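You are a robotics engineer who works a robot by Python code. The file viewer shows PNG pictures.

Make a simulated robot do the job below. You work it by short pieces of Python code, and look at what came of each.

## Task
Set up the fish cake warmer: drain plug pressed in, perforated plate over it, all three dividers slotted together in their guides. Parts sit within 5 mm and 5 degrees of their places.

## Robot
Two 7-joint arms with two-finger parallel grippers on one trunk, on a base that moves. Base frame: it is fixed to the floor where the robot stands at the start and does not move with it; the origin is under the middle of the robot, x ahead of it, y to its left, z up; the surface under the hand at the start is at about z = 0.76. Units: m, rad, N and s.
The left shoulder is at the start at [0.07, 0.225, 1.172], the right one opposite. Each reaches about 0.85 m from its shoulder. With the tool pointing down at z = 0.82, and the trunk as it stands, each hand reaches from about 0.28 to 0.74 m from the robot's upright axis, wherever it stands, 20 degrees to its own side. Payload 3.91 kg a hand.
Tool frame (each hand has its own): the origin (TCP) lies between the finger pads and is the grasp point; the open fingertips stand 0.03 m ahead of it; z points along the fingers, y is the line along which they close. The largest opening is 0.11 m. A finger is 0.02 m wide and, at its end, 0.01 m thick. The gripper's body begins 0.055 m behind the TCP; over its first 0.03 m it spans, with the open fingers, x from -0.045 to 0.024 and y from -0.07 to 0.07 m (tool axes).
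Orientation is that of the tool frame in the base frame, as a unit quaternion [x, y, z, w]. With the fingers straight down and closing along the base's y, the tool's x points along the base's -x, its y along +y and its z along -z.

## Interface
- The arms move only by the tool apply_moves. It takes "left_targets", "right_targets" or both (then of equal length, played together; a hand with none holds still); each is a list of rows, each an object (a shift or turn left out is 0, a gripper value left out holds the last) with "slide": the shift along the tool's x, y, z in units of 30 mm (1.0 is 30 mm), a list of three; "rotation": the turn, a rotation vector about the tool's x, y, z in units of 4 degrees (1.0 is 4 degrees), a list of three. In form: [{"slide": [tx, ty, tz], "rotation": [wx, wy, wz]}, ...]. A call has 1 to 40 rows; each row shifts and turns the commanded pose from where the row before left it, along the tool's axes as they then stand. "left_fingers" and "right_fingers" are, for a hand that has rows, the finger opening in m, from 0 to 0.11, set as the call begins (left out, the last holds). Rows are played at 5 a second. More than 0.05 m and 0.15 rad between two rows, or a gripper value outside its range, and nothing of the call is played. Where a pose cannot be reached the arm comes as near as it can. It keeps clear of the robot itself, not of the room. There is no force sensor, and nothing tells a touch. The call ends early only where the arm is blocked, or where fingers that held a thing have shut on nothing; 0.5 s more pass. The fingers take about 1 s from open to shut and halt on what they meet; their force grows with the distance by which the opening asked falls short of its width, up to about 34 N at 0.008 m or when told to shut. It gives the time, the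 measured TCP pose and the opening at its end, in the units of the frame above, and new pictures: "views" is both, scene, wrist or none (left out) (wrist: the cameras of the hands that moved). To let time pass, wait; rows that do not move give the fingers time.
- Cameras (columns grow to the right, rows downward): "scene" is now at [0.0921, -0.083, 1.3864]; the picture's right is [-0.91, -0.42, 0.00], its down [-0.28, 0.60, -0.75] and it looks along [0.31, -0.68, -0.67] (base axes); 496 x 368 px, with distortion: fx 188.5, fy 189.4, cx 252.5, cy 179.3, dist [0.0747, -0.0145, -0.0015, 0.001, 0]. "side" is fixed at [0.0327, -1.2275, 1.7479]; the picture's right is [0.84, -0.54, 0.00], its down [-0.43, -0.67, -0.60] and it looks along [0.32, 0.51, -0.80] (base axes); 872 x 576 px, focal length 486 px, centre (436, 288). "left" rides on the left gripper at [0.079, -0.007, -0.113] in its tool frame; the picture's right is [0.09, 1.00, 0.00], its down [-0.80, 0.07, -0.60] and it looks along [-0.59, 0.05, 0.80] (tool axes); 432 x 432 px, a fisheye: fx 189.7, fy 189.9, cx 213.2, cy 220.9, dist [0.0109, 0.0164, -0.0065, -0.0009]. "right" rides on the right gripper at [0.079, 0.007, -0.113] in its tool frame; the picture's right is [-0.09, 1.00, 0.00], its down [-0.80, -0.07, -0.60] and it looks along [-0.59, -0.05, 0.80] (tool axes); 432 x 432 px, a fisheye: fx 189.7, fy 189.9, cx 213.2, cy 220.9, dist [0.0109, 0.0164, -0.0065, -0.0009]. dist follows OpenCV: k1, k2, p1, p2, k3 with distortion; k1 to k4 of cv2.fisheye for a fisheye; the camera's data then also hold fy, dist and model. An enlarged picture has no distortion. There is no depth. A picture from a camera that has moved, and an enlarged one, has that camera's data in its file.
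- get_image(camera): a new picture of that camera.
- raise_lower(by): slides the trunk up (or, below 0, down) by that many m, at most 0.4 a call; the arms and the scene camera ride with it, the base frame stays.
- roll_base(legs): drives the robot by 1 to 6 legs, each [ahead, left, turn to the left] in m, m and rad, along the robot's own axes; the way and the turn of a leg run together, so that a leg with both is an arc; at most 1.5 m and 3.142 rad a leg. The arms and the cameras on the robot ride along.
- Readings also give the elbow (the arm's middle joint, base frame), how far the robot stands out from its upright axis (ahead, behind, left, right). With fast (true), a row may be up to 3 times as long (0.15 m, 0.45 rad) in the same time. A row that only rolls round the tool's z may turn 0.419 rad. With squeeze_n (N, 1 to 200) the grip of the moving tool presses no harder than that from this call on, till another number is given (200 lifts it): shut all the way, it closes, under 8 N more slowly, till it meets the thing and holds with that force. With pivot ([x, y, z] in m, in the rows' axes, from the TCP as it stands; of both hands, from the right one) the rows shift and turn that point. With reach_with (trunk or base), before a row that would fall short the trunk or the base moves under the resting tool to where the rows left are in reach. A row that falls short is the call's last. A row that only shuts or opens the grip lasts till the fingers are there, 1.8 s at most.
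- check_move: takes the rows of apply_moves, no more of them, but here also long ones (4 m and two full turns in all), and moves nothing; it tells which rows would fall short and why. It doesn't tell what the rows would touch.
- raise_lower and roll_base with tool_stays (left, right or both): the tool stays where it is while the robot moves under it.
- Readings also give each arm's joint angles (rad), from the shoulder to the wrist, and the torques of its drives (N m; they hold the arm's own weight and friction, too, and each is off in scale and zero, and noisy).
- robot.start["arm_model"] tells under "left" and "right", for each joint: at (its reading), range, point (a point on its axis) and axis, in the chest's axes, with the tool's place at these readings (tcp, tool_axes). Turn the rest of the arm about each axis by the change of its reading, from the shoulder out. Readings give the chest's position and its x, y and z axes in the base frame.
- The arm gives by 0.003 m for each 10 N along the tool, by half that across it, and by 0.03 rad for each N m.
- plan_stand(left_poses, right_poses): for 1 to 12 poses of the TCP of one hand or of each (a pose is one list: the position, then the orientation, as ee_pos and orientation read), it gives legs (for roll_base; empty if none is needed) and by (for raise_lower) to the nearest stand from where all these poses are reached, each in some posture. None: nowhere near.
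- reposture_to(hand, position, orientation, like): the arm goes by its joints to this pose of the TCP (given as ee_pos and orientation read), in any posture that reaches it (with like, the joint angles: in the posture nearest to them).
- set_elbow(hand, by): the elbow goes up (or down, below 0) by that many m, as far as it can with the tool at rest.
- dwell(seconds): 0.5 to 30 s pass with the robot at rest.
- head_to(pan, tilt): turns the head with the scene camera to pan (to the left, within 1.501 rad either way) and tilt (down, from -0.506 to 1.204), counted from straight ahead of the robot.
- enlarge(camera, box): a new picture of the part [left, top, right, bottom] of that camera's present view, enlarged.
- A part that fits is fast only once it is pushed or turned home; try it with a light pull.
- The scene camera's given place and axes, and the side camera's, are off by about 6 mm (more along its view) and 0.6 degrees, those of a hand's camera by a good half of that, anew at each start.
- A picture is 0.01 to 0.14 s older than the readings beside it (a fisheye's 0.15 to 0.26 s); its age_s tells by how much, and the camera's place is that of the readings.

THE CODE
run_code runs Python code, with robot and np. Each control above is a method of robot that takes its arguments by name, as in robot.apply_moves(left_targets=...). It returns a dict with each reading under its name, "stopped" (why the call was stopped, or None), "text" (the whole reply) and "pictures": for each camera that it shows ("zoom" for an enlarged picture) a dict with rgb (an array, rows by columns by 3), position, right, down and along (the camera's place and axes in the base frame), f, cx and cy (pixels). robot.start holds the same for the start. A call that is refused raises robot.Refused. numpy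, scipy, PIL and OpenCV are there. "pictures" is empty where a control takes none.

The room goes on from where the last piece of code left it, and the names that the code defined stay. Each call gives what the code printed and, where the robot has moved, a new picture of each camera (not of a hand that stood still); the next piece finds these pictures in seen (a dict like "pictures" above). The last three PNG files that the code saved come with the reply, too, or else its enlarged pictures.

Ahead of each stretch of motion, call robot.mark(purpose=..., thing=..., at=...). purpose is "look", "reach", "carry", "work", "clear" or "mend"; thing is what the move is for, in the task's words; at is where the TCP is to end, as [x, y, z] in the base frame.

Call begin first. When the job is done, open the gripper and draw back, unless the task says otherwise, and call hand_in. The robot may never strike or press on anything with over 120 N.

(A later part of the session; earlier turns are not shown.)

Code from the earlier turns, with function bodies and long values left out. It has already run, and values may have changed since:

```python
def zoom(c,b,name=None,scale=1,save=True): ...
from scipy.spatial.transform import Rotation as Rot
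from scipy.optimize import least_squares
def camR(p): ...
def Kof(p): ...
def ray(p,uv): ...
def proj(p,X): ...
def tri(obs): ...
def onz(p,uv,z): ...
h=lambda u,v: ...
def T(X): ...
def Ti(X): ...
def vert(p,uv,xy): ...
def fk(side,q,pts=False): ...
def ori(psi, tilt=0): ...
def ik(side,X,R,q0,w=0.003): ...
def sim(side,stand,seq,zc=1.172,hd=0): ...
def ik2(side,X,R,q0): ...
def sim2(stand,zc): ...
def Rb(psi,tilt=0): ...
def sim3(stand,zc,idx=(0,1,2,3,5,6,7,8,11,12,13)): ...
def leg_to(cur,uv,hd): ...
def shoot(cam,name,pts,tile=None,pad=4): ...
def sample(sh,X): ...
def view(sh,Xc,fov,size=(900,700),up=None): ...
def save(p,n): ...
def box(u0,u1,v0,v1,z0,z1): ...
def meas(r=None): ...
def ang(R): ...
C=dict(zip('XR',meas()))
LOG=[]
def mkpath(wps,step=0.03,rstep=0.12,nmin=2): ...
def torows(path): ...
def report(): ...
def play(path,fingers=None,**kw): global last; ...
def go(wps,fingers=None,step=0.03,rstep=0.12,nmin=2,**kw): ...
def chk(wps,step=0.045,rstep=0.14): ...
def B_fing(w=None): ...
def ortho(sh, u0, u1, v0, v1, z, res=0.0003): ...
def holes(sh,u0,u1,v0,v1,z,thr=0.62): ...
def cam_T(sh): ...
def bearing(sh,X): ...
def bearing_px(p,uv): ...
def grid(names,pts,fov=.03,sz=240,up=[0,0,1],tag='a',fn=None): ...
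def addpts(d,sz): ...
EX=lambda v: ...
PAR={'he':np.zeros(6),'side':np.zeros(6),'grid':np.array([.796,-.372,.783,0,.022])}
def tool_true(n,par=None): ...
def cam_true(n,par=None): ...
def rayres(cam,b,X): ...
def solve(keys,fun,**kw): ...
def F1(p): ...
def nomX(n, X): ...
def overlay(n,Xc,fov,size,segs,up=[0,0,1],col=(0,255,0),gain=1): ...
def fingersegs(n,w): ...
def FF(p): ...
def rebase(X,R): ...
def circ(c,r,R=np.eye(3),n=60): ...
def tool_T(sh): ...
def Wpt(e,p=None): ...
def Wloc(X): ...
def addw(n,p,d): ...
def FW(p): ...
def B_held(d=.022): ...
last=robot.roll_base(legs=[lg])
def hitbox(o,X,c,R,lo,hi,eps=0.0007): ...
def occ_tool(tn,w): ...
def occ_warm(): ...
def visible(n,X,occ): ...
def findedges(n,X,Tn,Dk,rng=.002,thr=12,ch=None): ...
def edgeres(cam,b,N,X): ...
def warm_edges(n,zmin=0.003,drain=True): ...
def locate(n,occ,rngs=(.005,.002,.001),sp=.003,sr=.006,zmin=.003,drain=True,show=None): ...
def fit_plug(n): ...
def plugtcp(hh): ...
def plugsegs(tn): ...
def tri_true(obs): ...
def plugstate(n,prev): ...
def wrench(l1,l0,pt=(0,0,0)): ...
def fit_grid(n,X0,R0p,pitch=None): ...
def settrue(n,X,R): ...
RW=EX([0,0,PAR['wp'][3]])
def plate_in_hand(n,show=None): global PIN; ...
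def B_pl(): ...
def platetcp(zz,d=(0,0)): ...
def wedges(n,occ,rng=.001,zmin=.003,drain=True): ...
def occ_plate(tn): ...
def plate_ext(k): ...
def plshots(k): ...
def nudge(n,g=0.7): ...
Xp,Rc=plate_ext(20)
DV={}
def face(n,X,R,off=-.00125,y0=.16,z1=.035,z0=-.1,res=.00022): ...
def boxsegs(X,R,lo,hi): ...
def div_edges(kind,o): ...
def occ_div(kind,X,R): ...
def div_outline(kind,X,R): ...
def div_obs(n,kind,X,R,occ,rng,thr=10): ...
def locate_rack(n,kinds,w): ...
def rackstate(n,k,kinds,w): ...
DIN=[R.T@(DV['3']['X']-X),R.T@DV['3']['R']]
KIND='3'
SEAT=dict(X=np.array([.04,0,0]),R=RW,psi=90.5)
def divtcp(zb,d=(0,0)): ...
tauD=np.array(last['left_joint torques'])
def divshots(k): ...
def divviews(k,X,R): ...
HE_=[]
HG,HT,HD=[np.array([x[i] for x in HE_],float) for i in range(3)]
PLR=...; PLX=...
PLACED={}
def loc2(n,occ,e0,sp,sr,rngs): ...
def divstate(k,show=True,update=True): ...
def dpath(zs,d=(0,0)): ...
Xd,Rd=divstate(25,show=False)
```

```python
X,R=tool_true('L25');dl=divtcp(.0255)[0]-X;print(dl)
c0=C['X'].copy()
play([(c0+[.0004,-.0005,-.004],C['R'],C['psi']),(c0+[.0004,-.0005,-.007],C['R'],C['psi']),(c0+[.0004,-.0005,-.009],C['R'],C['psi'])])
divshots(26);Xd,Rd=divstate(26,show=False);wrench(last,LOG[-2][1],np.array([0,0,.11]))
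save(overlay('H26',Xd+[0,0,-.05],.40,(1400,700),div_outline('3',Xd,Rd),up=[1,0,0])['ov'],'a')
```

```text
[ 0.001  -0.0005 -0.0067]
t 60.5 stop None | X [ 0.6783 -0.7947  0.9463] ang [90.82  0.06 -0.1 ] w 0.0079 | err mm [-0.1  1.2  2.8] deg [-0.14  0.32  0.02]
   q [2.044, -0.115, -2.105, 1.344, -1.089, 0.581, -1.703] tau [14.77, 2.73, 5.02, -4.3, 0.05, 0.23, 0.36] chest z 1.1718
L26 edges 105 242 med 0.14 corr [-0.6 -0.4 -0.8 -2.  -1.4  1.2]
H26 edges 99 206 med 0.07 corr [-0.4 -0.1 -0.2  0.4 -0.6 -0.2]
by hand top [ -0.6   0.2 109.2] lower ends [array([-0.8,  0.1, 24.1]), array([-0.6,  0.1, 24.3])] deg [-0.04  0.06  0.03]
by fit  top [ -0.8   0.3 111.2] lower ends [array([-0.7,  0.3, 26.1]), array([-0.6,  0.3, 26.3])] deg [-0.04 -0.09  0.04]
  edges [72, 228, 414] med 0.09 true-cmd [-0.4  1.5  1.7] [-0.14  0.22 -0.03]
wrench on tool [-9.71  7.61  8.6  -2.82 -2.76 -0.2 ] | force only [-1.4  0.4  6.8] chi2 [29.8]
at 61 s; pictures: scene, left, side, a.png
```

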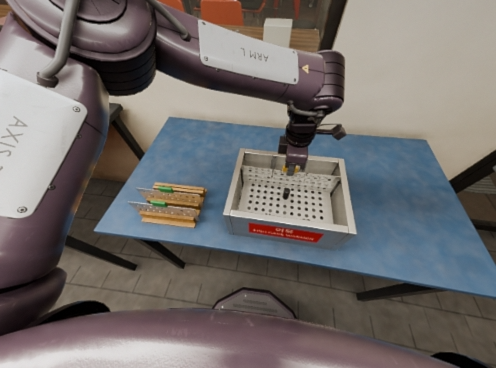

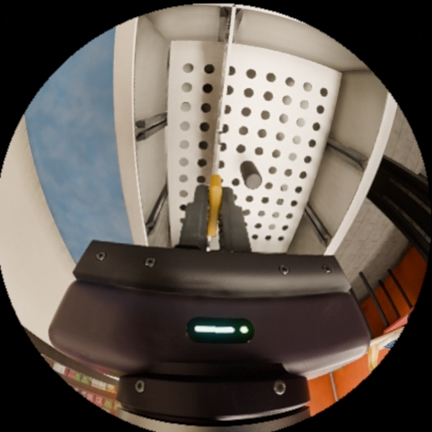

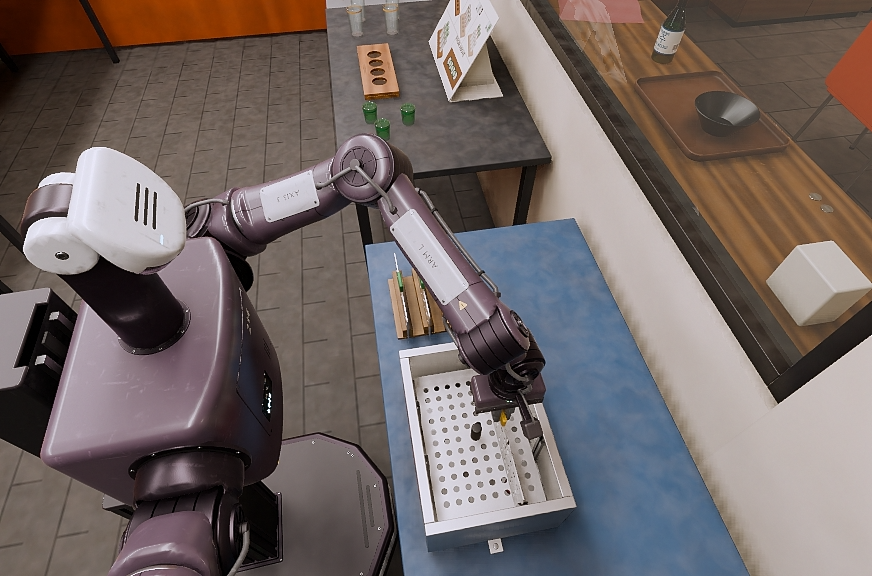

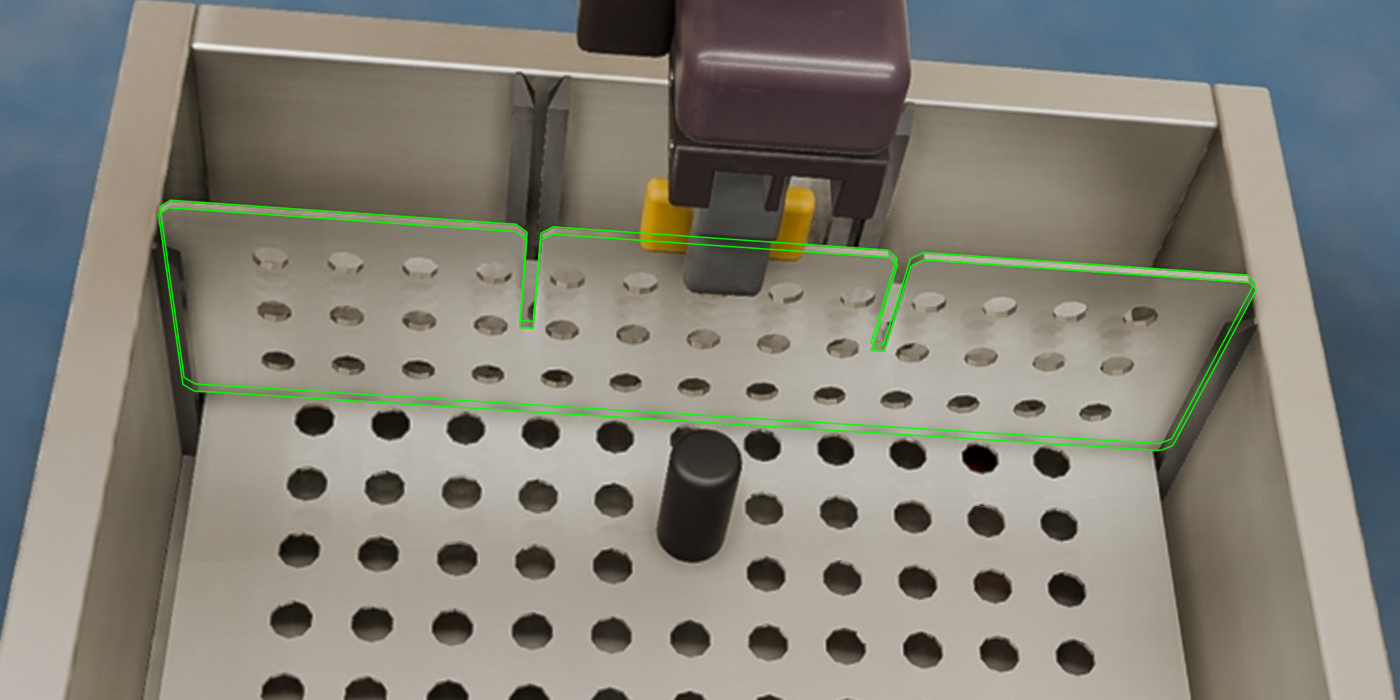

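```python
PLACED['3']=(Xd,Rd)
robot.mark(purpose='clear',thing='long divider',at=Ti(C['X']+[0,.02,.05]).tolist())
go([(C['X']+[0,0,.001],C['psi'],C['R'])],fingers=0.036,nmin=1)
G1=DV['1']['X']+[0,0,.025];off=np.array([.004,-.005,.001])
wps=[(C['X']+[0,.012,.045],90.8,0),([.63,-.66,.995],91,0),([.56,-.50,.965],91.4,0),(G1+off+[0,-.008,.05],91.4,0),(G1+off+[0,0,.012],91.4,0)]
chk(wps+[(G1,91.4,0),(G1+[0,0,.06],91.4,0),([.55,-.44,1.01],92,0),([.59,-.55,1.07],130,0),([.635,-.76,1.075],178,0),([.639,-.845,1.05],180.5,0)])
```

```text
t 61.5 stop None | X [ 0.6796 -0.7952  0.9431] ang [91.24  0.    0.  ] w 0.0358 | err mm [ 1.2  0.7 -1.4] deg [-0.08  0.41  0.43]
   q [2.04, -0.117, -2.105, 1.342, -1.089, 0.579, -1.695] tau [17.98, 4.09, 6.17, -3.89, 0.0, -0.02, 0.06] chest z 1.1715
every row is in reach
at 61 s; pictures: scene, left, side
```

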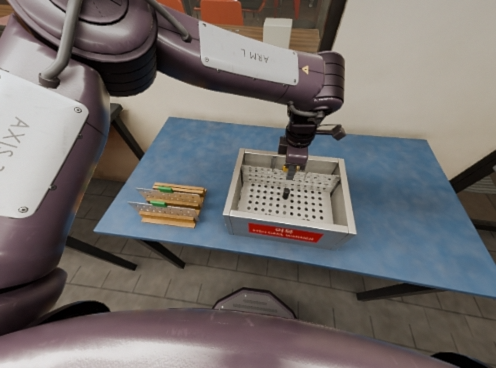

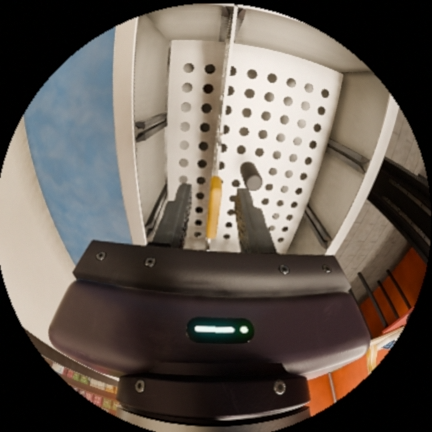

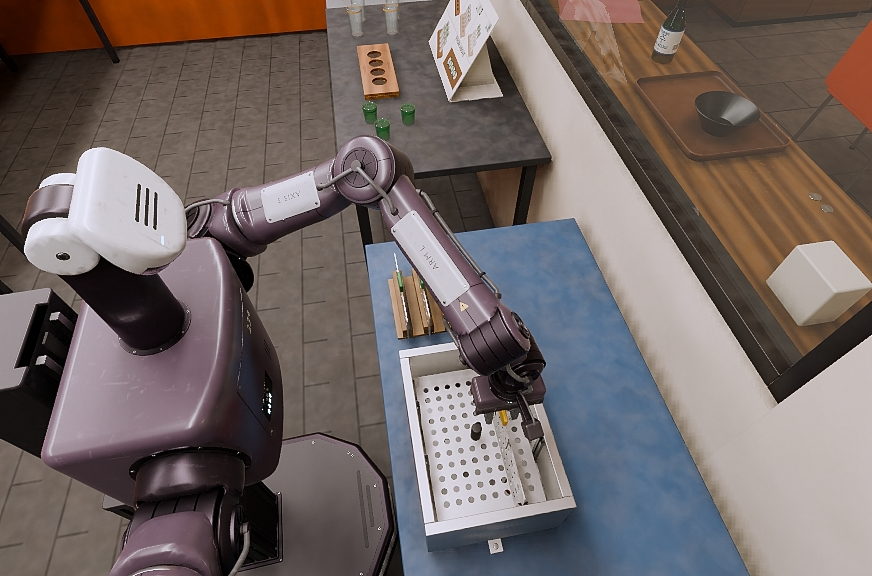

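```python
robot.mark(purpose='reach',thing='first short divider',at=Ti(G1).tolist())
go(wps,step=.04);C['X']=C['X']-off
rackstate('L27','1','12',.036)
shoot('side','S27',[box(.51,.77,-.97,-.62,.8,.95)]);shoot('scene','H27',[box(.51,.77,-.97,-.62,.8,.95)])
def fit_placed(k,sn,hn,occ=[]):
    X0,R0p=PLACED[k];e0=np.zeros(6)
    for rng in (.002,.001,.0007):
        Xd,Rd=X0+e0[:3],EX(e0[3:])@R0p;oc=occ+occ_warm()+[b for j,(X_,R_) in PLACED.items() if j!=k for b in occ_div(j,X_,R_)]
        ob=[(n,)+div_obs(n,k,Xd,Rd,oc,rng)[:3] for n in (sn,hn)]
        s=least_squares(lambda e:np.concatenate([edgeres(cam_true(n),b,N,X0+e[:3]+g@(EX(e[3:])@R0p).T)/(rng/4) for n,g,b,N in ob]+[e/np.r_[[.002]*3,[.02]*3]]),e0,x_scale=1e-3,loss='cauchy');e0=s.x
    PLACED[k]=(X0+e0[:3],EX(e0[3:])@R0p);print('divider',k,'top middle',(Wloc(PLACED[k][0])*1e3).round(1),'deg',Rot.from_matrix(RW.T@PLACED[k][1]).as_euler('xyz',degrees=True).round(2),[len(o[1]) for o in ob],'med',(np.median(abs(s.fun))*rng/4*1e3).round(2))
loc2('H27',[],PAR['nH8'],.002,.002,(.002,.0008));fit_placed('3','S27','H27')
save(overlay('L27',[.57,-.47,.82],.26,(1200,800),[s for k in '12' for s in div_outline(k,DV[k]['X'],DV[k]['R'])],up=[1,0,0])['ov'],'a')
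```

```text
t 65.2 stop None | X [ 0.5413 -0.4293  0.8902] ang [91.81  0.15  0.38] w 0.0358 | err mm [-2.6 -1.9 -0.7] deg [-0.16  0.38  0.41]
   q [2.196, 1.185, -2.354, 2.159, -1.285, 0.082, -2.267] tau [11.33, -5.22, 6.98, -0.71, -0.05, 0.15, 0.07] chest z 1.1723
L27 edges 172 med 0.1 corr [-1.1  1.5 -2.9 -2.6  0.6  0.1] sd [0.09 0.16 0.21 2.58 1.27 0.72]
top edge in tool [-0.0056  0.0014  0.036 ] [ 0.2843 -0.2575 -0.3154] true-cmd [ 1.7032 -5.3842 -0.9505]
H27 edges 118 207 med 0.07 corr [-0.7 -0.2 -0.2  0.6 -1.2 -0.3]
divider 3 top middle [ 41.4   0.3 111.3] deg [-0.05  1.34  0.04] [423, 432] med 0.08
at 65 s; pictures: scene, left, side, a.png
```

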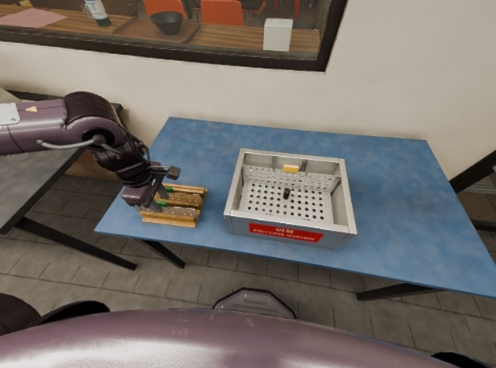

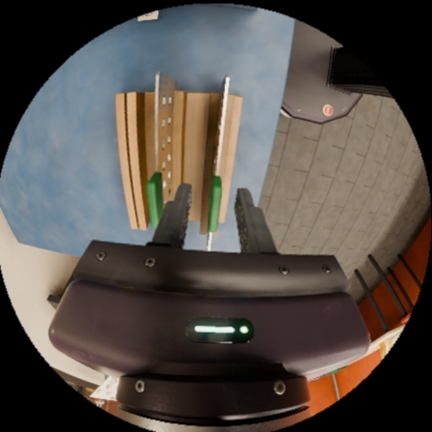

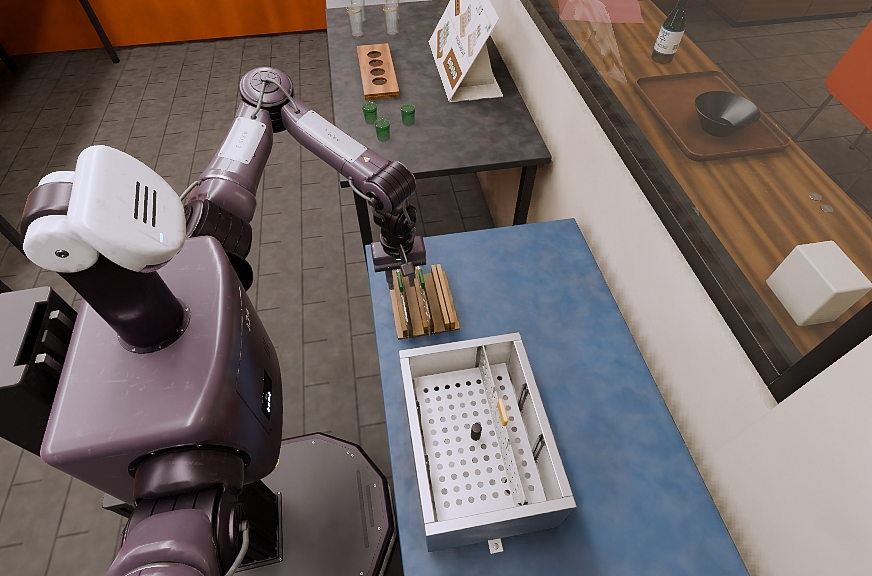

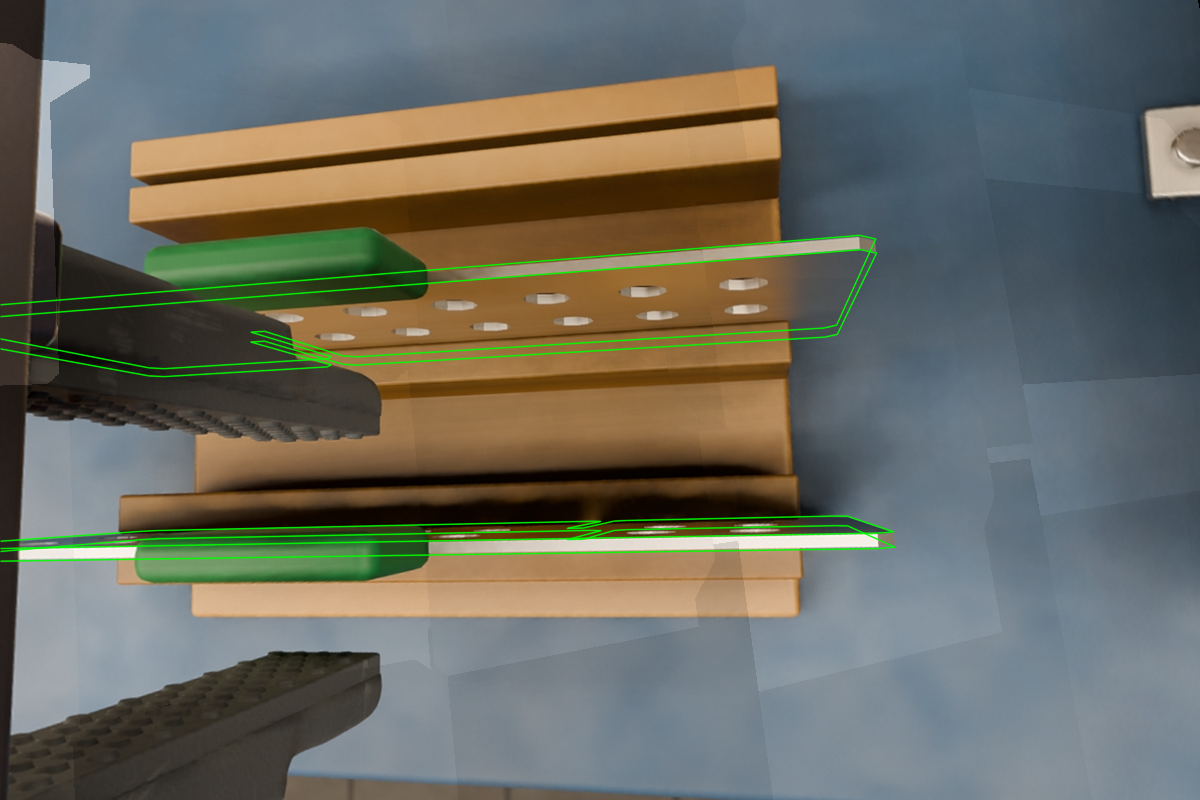

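```python
nudge('L27',.8)
go([(G1,91.4,0)],nmin=2)
rackstate('L28','1','12',.036)
save(overlay('L28',[.57,-.47,.82],.26,(900,600),[s for k in '12' for s in div_outline(k,DV[k]['X'],DV[k]['R'])],up=[1,0,0])['ov'],'a')
```

```text
t 66.0 stop None | X [ 0.5394 -0.4229  0.8805] ang [91.24 -0.19  0.28] w 0.0358 | err mm [-0.5 -0.5  2.6] deg [ 0.19  0.29 -0.16]
   q [2.169, 1.192, -2.37, 2.143, -1.267, 0.052, -2.297] tau [10.08, -4.85, 7.11, -0.61, -0.05, -0.04, 0.08] chest z 1.1723
L28 edges 195 med 0.1 corr [ -0.1  -1.9   0.6 -11.6  -3.5   7.4] sd [0.08 0.14 0.19 1.82 0.99 0.64]
top edge in tool [-0.001   0.0011  0.0269] [ 0.4027 -0.177  -0.3908] true-cmd [ 1.1866 -0.8046  1.9165]
at 66 s; pictures: scene, left, side, a.png
```

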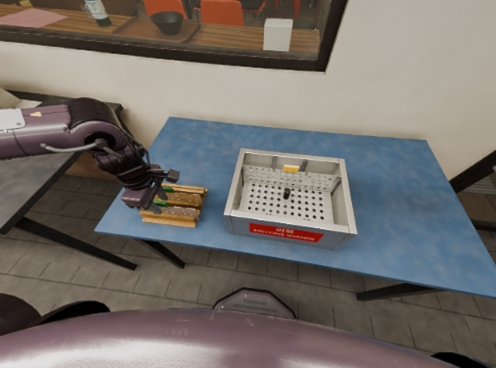

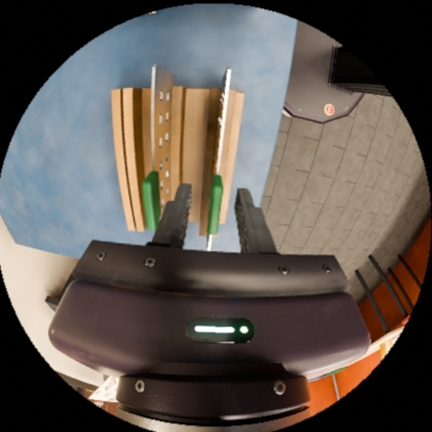

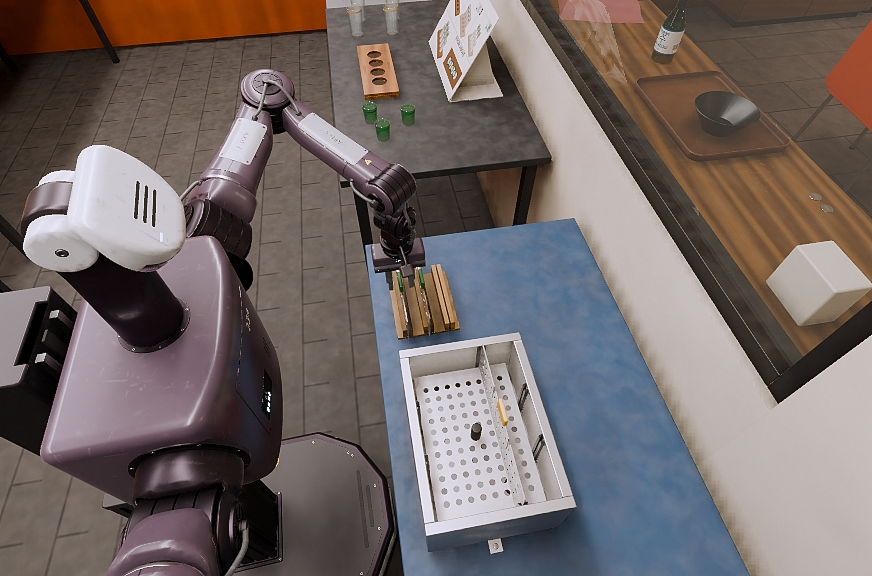

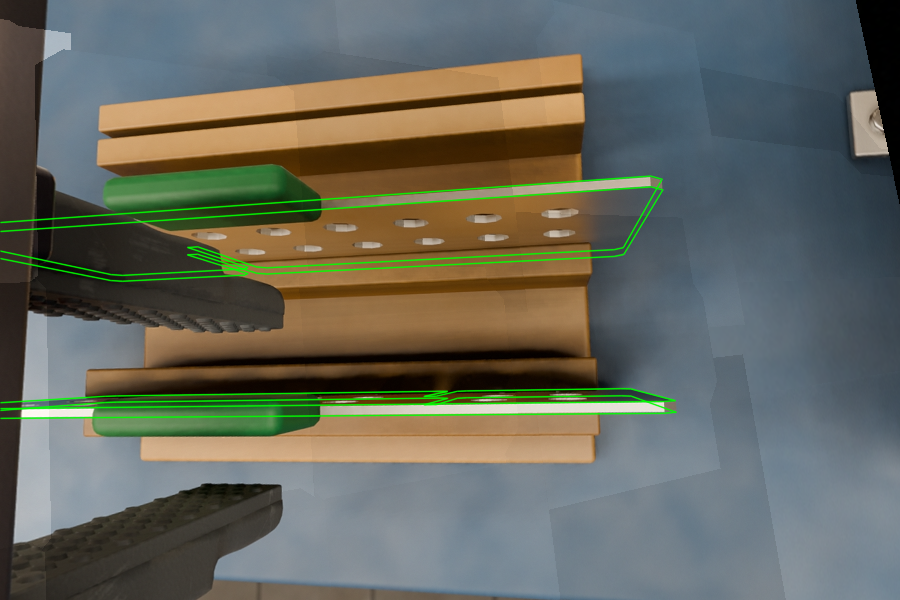

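```python
X,R=tool_true('L28');DIN=[R.T@(DV['1']['X']-X)*[1,0,1],R.T@DV['1']['R']]
go([(C['X']+[-.0007,0,0],C['psi'],C['R'])],fingers=0.0,nmin=1)
assert .004<last['left_gripper_width']<.011
KIND='1';SEAT=dict(X=np.array([0,-.05,0]),R=RW@EX([0,0,np.pi/2]),psi=180.5)
robot.mark(purpose='carry',thing='first short divider',at=Ti(divtcp(.026)[0]).tolist())
wps=[(C['X']+[0,0,.055],91.4,0),([.545,-.435,1.01],93,0),([.59,-.55,1.07],130,0),([.635,-.76,1.08],176,0),divtcp(.155,(0,.006)),divtcp(.127)]
go(wps,step=.035);tauD=np.array(last['left_joint torques'])
divshots(29);Xd,Rd=divstate(29)
```

```text
t 66.9 stop None | X [ 0.5388 -0.4227  0.8803] ang [91.4  -0.32  0.06] w 0.0078 | err mm [-0.4 -0.3  2.4] deg [ 0.32  0.07 -0.  ]
   q [2.171, 1.199, -2.37, 2.15, -1.267, 0.042, -2.295] tau [10.53, -5.51, 7.5, -1.08, 0.19, 0.02, 0.13] chest z 1.1723
t 71.6 stop None | X [ 0.641  -0.8478  1.0503] ang [-179.26    0.25    0.07] w 0.0078 | err mm [ 0.6 -2.4  1.3] deg [ 0.11  0.16 -0.19]
   q [2.278, -0.223, -1.993, 1.299, -1.185, 0.806, -0.073] tau [15.97, 7.98, 5.58, -6.4, 0.15, -0.11, 0.1] chest z 1.1718
L29 edges 152 263 med 0.15 corr [-2.2 -1.3  2.1 -2.4 -3.3 -2.1]
H29 edges 101 186 med 0.08 corr [-0.8  0.  -0.2  0.4 -1.2 -0.4]
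by hand top [ -1.6  -4.8 215.3] lower ends [array([ -1.5,  -4.1, 130.2]), array([ -1.5,  -5. , 130.5])] deg [ 0.12 -0.08 -0.25]
by fit  top [  1.4  -4.4 214.9] lower ends [array([  0.8,  -3.9, 130.7]), array([  0.7,  -4.9, 129.2])] deg [ 0.03  0.43 -0.26]
  edges [74, 142, 184] med 0.19 true-cmd [-1.6 -4.8  3.3] [ 0.12 -0.08 -0.25]
at 72 s; pictures: scene, left, side, wL29.png, wS29.png, wH29.png
```

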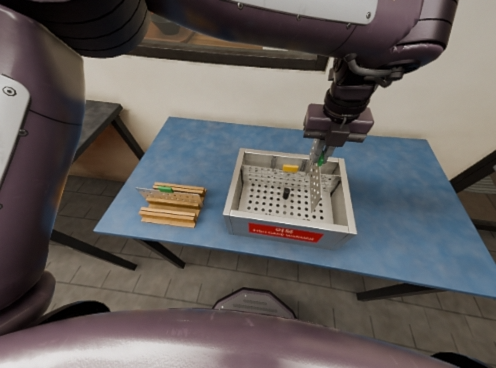

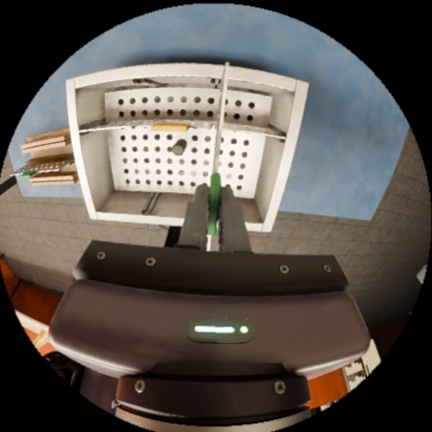

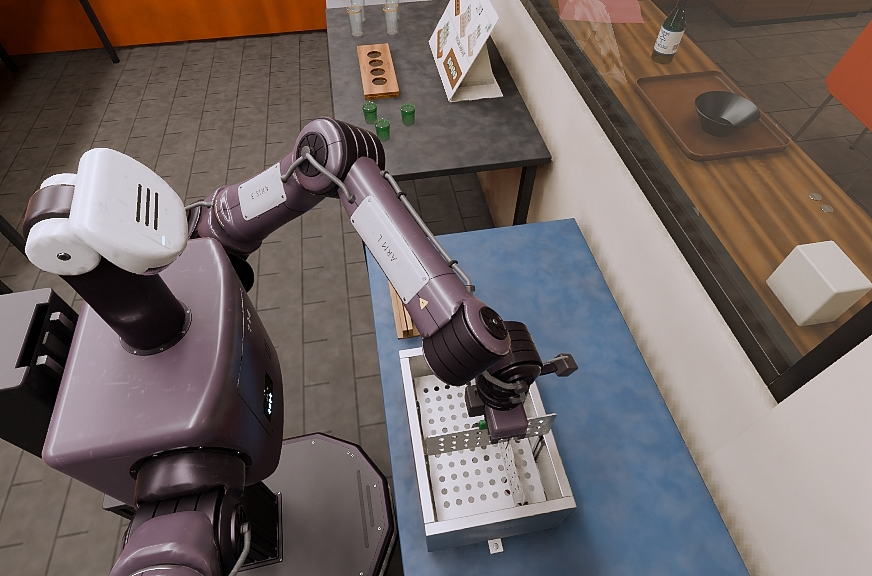

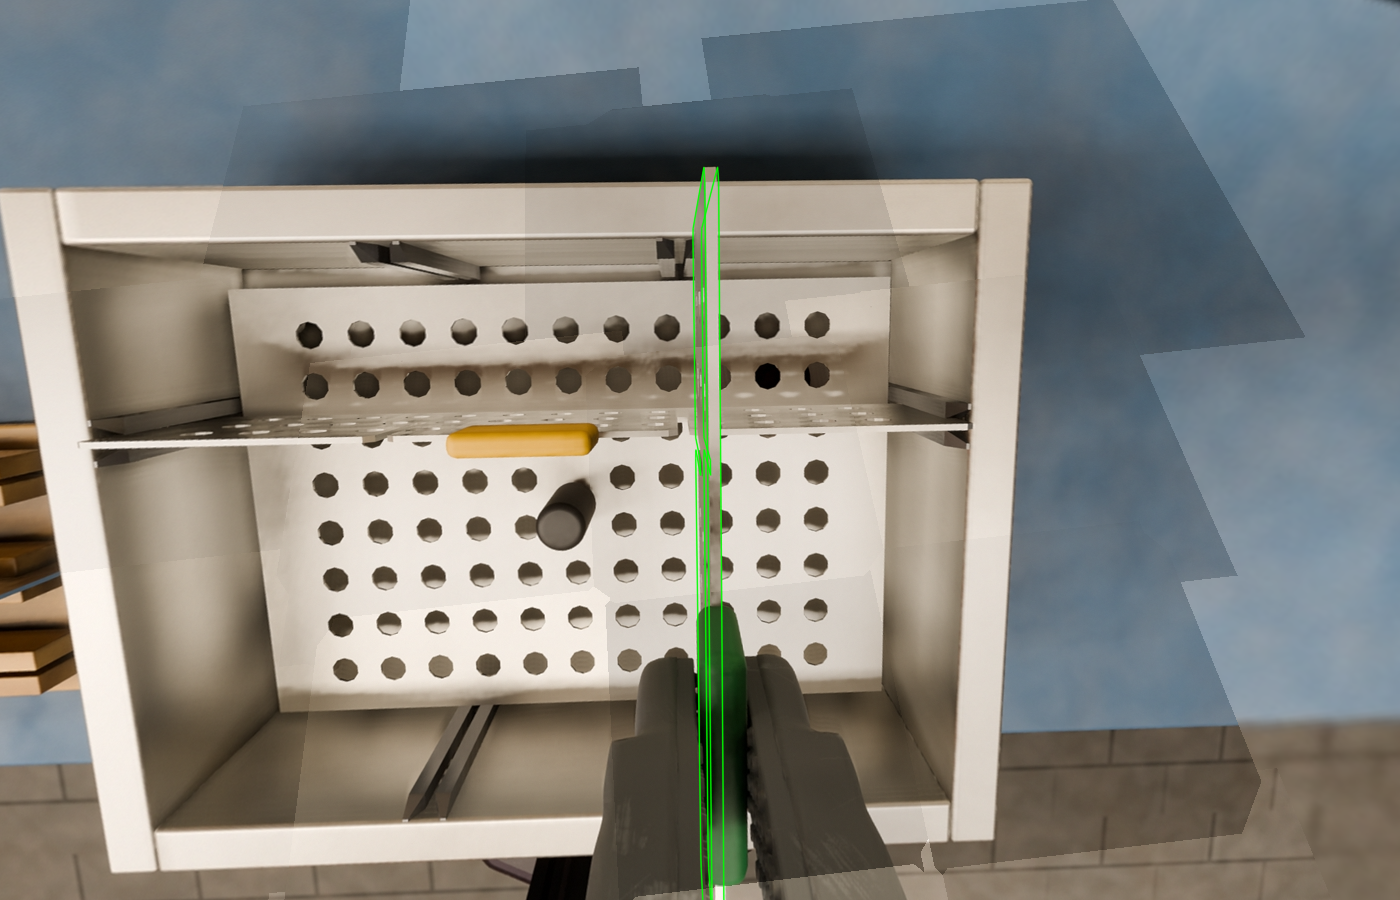

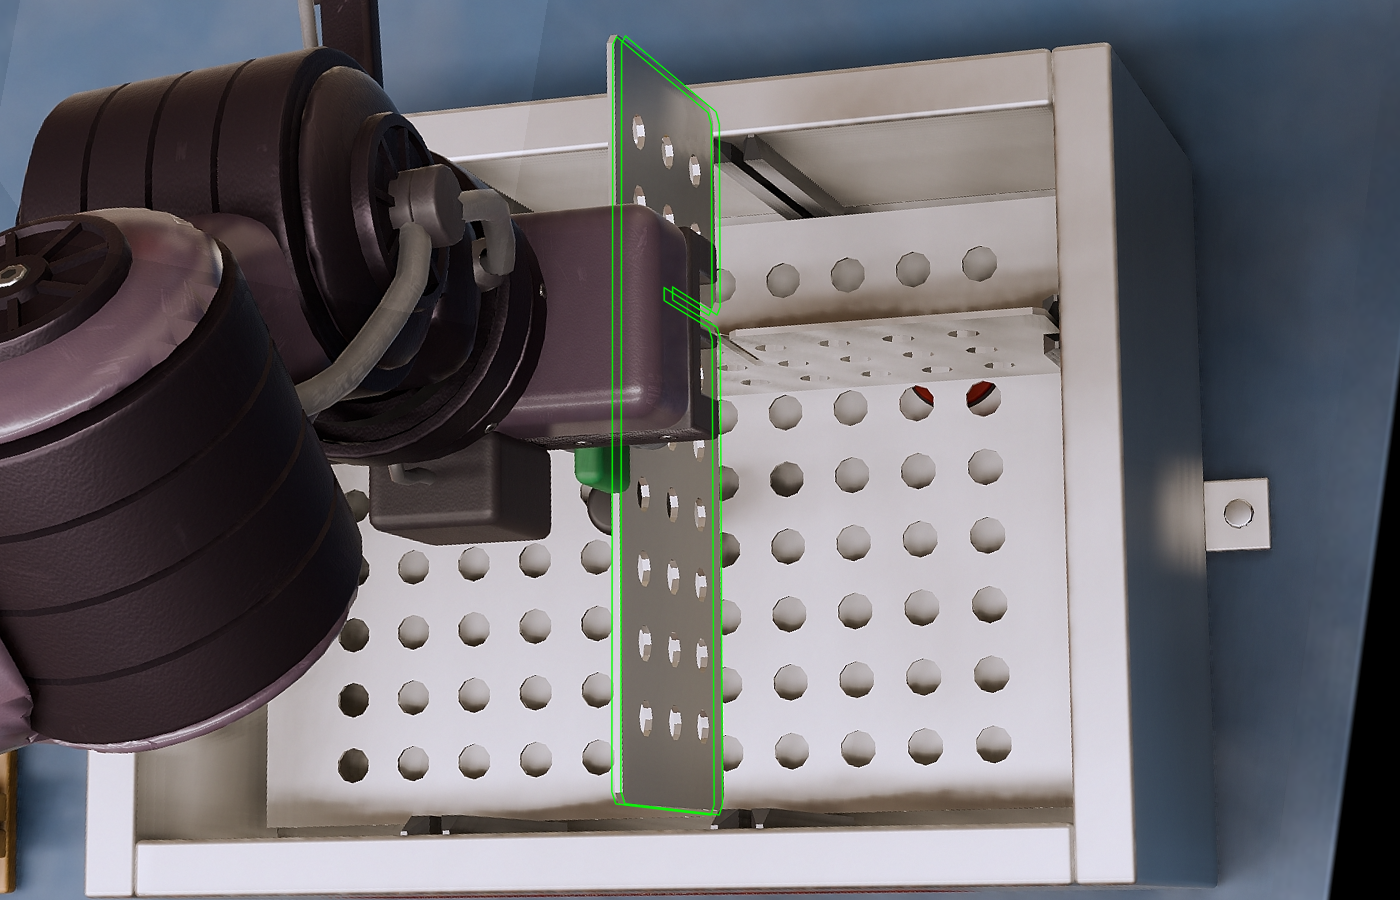

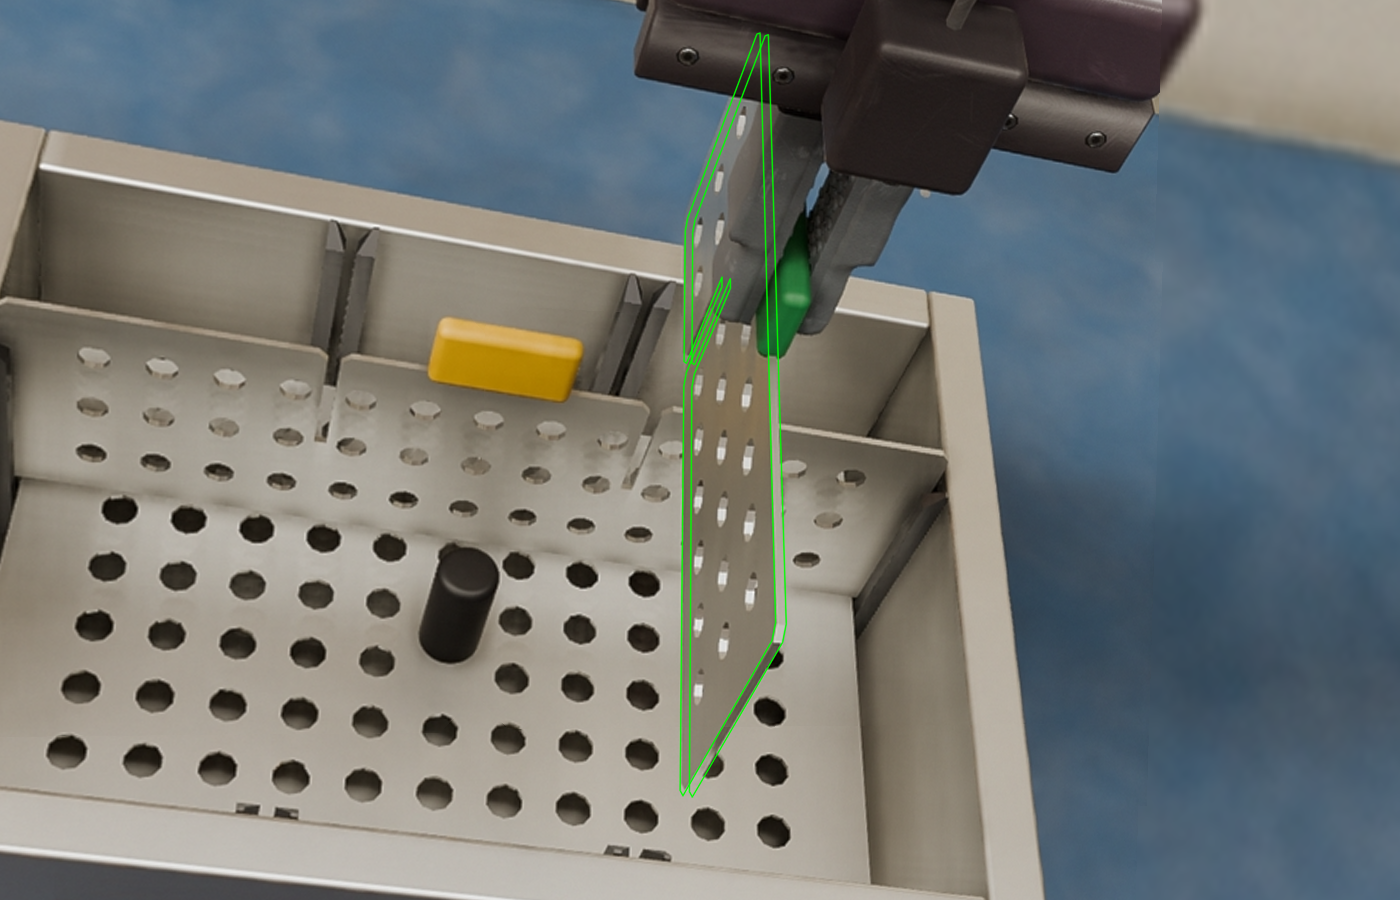

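```python
def rep(t,Xd,Rd):
    L=.148 if KIND=='3' else .103
    print(t,'top',((Wloc(Xd)-SEAT['X'])*1e3).round(1),'lower ends',[((Wloc(Xd+Rd@[0,y,-.085])-SEAT['X']-RW.T@SEAT['R']@[0,y,0])*1e3).round(1) for y in (L,-L)],'deg',Rot.from_matrix(Rd@SEAT['R'].T).as_rotvec(degrees=True).round(2))
def refit(k,X0,R0p,starts=((0,0),(.02,0),(-.02,0),(.02,.002),(-.02,.002),(0,-.002))):
    ln,sn,hn='L%d'%k,'S%d'%k,'H%d'%k;X,R=tool_true(ln);arm=[(X,R,[-.06,-.06,-.3],[.045,.06,-.1]),(X,R,[0,-.025,-.15],[.105,.012,-.095])];res=[]
    oc=occ_tool(ln,.008)+occ_warm()+[b for j,(X_,R_) in PLACED.items() for b in occ_div(j,X_,R_)]
    for a,dz in starts:
        e0=np.r_[0,0,dz,R0p[:,0]*a]
        for rng in (.0015,.001,.0007,.0007):
            Xd,Rd=X0+e0[:3],EX(e0[3:])@R0p
            ob=[(n,)+div_obs(n,KIND,Xd,Rd,oc+([] if n==ln else arm),rng) for n in (ln,sn,hn)]
            s=least_squares(lambda e:np.concatenate([np.where(ty==4,.6,1)*edgeres(cam_true(n),b,N,X0+e[:3]+g@(EX(e[3:])@R0p).T)/(rng/4) for n,g,b,N,ty in ob]+[e/np.r_[[.004]*3,[.03]*3]]),e0,x_scale=1e-3,loss='cauchy');e0=s.x
        Xd,Rd=X0+e0[:3],EX(e0[3:])@R0p;sc=int(sum((abs(edgeres(cam_true(n),b,N,Xd+g@Rd.T))<.0002).sum() for n,g,b,N,ty in ob));res.append((sc,Xd,Rd));rep(sc,Xd,Rd)
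    sc,Xd,Rd=max(res,key=lambda r:r[0]);DIN[:]=[R.T@(Xd-X),R.T@Rd];print('in hand',DIN[0]*1e3);return Xd,Rd
def corners(k,Xd,Rd,tag='a'):
    rows=[]
    for n in ['S%d'%k,'H%d'%k,'L%d'%k]:
        rows.append(np.hstack([overlay(n,Xd+Rd@[0,y,z],.035,(340,340),div_outline(KIND,Xd,Rd),up=[1,0,0])['ov'] for y in (.1,-.1) for z in (-.003,-.082)]))
    save(np.vstack(rows),tag)
Xd,Rd=refit(29,Xd,Rd);corners(29,Xd,Rd)
```

```text
245 top [  1.3  -4.4 215.9] lower ends [array([  2.2,  -4. , 129.7]), array([  2.2,  -5. , 132. ])] deg [-0.05 -0.63 -0.29]
232 top [  1.6  -4.5 215.3] lower ends [array([  1.7,  -4. , 130.2]), array([  1.7,  -5. , 130.4])] deg [ 0.01 -0.07 -0.28]
242 top [  1.3  -4.4 215.9] lower ends [array([  2.2,  -4. , 129.8]), array([  2.2,  -5. , 132.1])] deg [-0.04 -0.64 -0.29]
245 top [  1.3  -4.4 215.9] lower ends [array([  2.2,  -4. , 129.7]), array([  2.2,  -5. , 132.1])] deg [-0.05 -0.65 -0.29]
242 top [  1.3  -4.4 215.9] lower ends [array([  2.2,  -4. , 129.7]), array([  2.2,  -5. , 132.1])] deg [-0.04 -0.65 -0.29]
245 top [  1.3  -4.4 215.8] lower ends [array([  2.2,  -4. , 129.8]), array([  2.2,  -5. , 131.9])] deg [-0.05 -0.59 -0.29]
in hand [ 1.8684 -0.3184 26.3663]
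at 72 s; pictures: a.png
```

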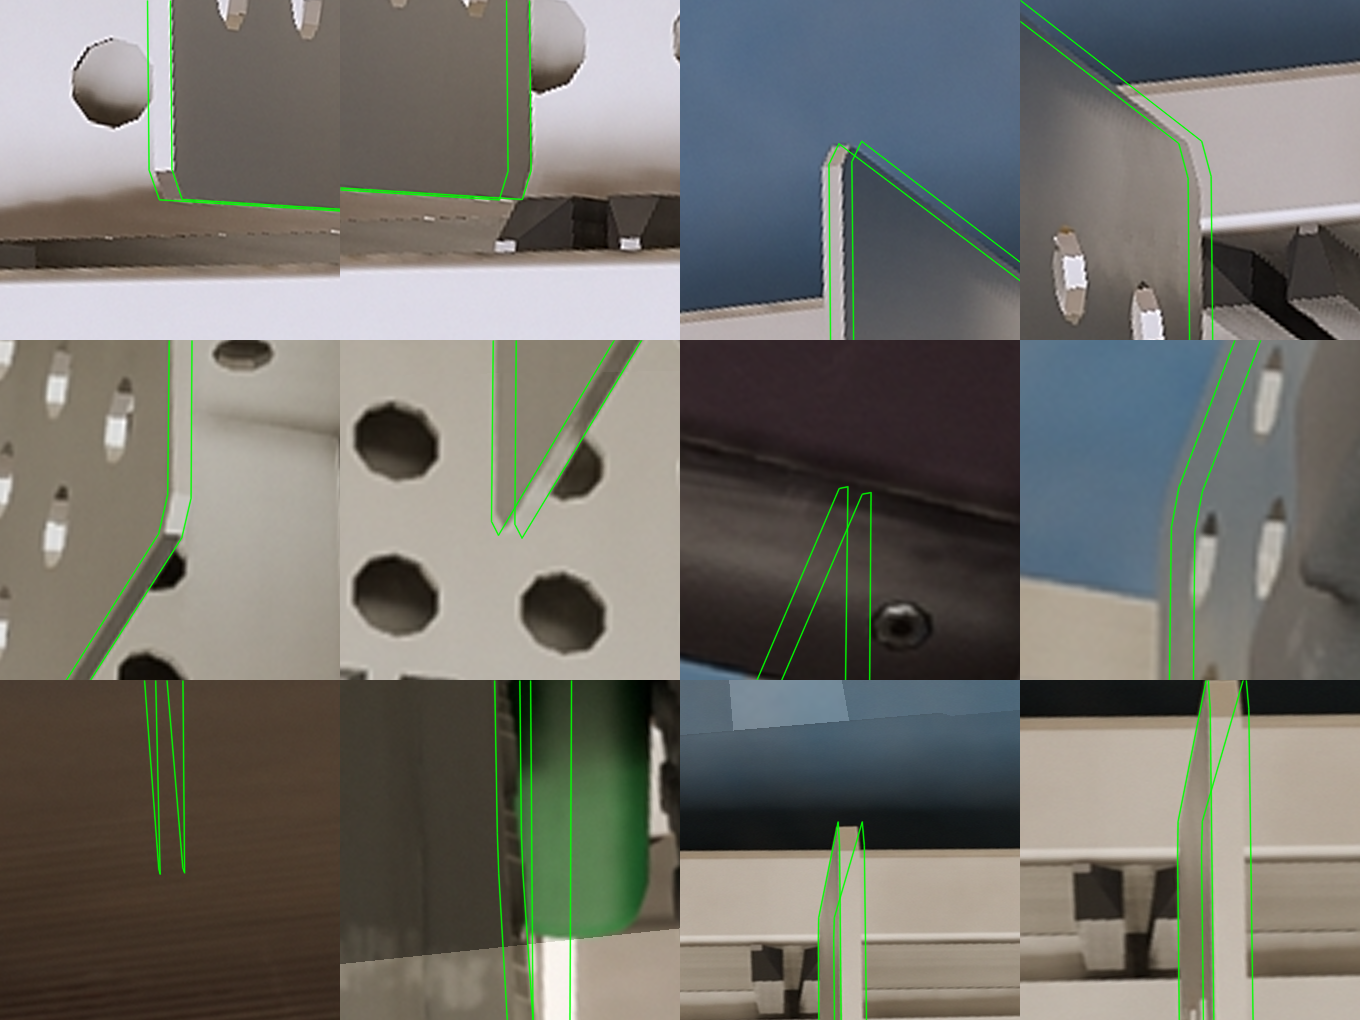

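```python
divshots(30);Xd,Rd=divstate(30,show=False);Xd,Rd=refit(30,Xd,Rd);corners(30,Xd,Rd)
```

```text
L30 edges 153 262 med 0.13 corr [-2.2 -1.2  2.1 -2.5 -3.  -2.2]
H30 edges 102 186 med 0.08 corr [-0.8  0.1 -0.3  0.2 -1.3 -0.2]
by hand top [  1.3  -4.4 215.9] lower ends [array([  2.2,  -4. , 129.8]), array([  2.2,  -5. , 132. ])] deg [-0.05 -0.62 -0.29]
by fit  top [  1.2  -4.  216. ] lower ends [array([  1.9,  -4.3, 130.1]), array([  1.9,  -3.8, 131.9])] deg [-0.04 -0.49  0.16]
  edges [17, 183, 205] med 0.09 true-cmd [-1.6 -4.8  3.3] [ 0.11 -0.06 -0.25]
297 top [  1.2  -4.  216. ] lower ends [array([  2. ,  -4.3, 130.1]), array([  2. ,  -3.8, 131.9])] deg [-0.04 -0.5   0.16]
244 top [  1.2  -4.4 216. ] lower ends [array([  2.2,  -4. , 129.8]), array([  2.2,  -5. , 132.2])] deg [-0.01 -0.67 -0.27]
238 top [  1.2  -4.4 216. ] lower ends [array([  2.3,  -4. , 129.8]), array([  2.2,  -4.9, 132.3])] deg [-0.   -0.7  -0.27]
237 top [  1.2  -4.4 216. ] lower ends [array([  2.3,  -4. , 129.8]), array([  2.2,  -4.9, 132.3])] deg [-0.   -0.7  -0.27]
239 top [  1.2  -4.4 216.1] lower ends [array([  2.3,  -4. , 129.7]), array([  2.3,  -4.9, 132.4])] deg [ 0.01 -0.73 -0.26]
240 top [  1.2  -4.4 216. ] lower ends [array([  2.3,  -4. , 129.8]), array([  2.2,  -4.9, 132.3])] deg [-0.01 -0.71 -0.27]
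in hand [ 1.7848 -0.742  26.2526]
at 72 s; pictures: a.png
```

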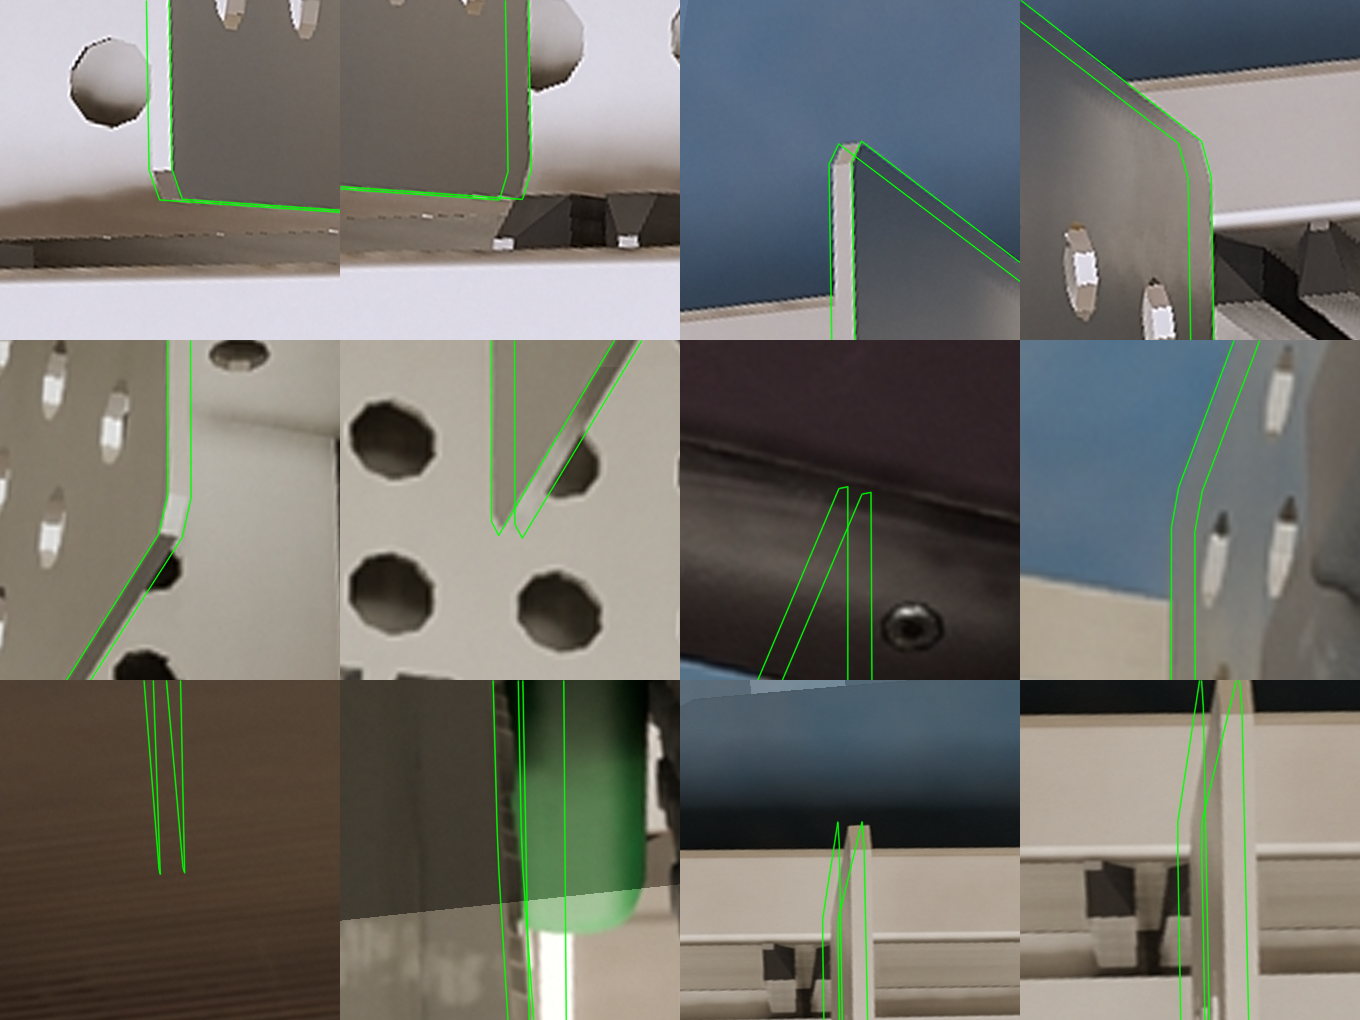

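```python
def settle(t=0.8):
    global last
    last=robot.dwell(seconds=t);report()
settle(1.0);tauD=np.array(last['left_joint torques'])
X,R=tool_true('L28');DIN=[R.T@(DV['1']['X']-X)*[1,0,1],R.T@DV['1']['R']]
divshots(31);Xd,Rd=divstate(31,show=False);Xd,Rd=refit(31,Xd,Rd,((0,0),(.01,0),(-.01,0)));corners(31,Xd,Rd)
```

```text
t 72.6 stop None | X [ 0.641  -0.8496  1.0505] ang [-179.37    0.2    -0.16] w 0.0078 | err mm [ 0.6 -4.1  1.5] deg [ 0.33  0.2  -0.3 ]
   q [2.278, -0.225, -1.993, 1.297, -1.185, 0.81, -0.075] tau [16.09, 7.58, 5.39, -6.17, 0.03, -0.07, 0.07] chest z 1.1718
L31 edges 149 264 med 0.16 corr [-3.1 -0.4 -0.3 -0.1 -2.7 -0.8]
H31 edges 102 186 med 0.08 corr [-0.7  0.  -0.3  0.3 -1.1 -0.3]
by hand top [ -1.2  -4.7 214.3] lower ends [array([ -1.1,  -4. , 129.2]), array([ -1.2,  -4.7, 129.4])] deg [ 0.22 -0.06 -0.21]
by fit  top [  0.9  -4.7 216.9] lower ends [array([  1.6,  -4.9, 131. ]), array([  1.6,  -4.7, 132.9])] deg [-0.02 -0.53  0.06]
  edges [75, 159, 199] med 0.09 true-cmd [-1.2 -4.8  2.3] [ 0.22 -0.06 -0.21]
358 top [  0.9  -4.7 217. ] lower ends [array([  1.8,  -4.9, 130.9]), array([  1.8,  -4.7, 133. ])] deg [-0.03 -0.58  0.05]
355 top [  0.9  -4.7 217. ] lower ends [array([  1.8,  -4.9, 130.9]), array([  1.8,  -4.7, 133. ])] deg [-0.03 -0.58  0.05]
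358 top [  0.9  -4.7 217. ] lower ends [array([  1.8,  -4.9, 130.9]), array([  1.8,  -4.7, 133. ])] deg [-0.03 -0.58  0.05]
in hand [ 1.1718  0.0269 24.2928]
at 73 s; pictures: scene, side, a.png
```

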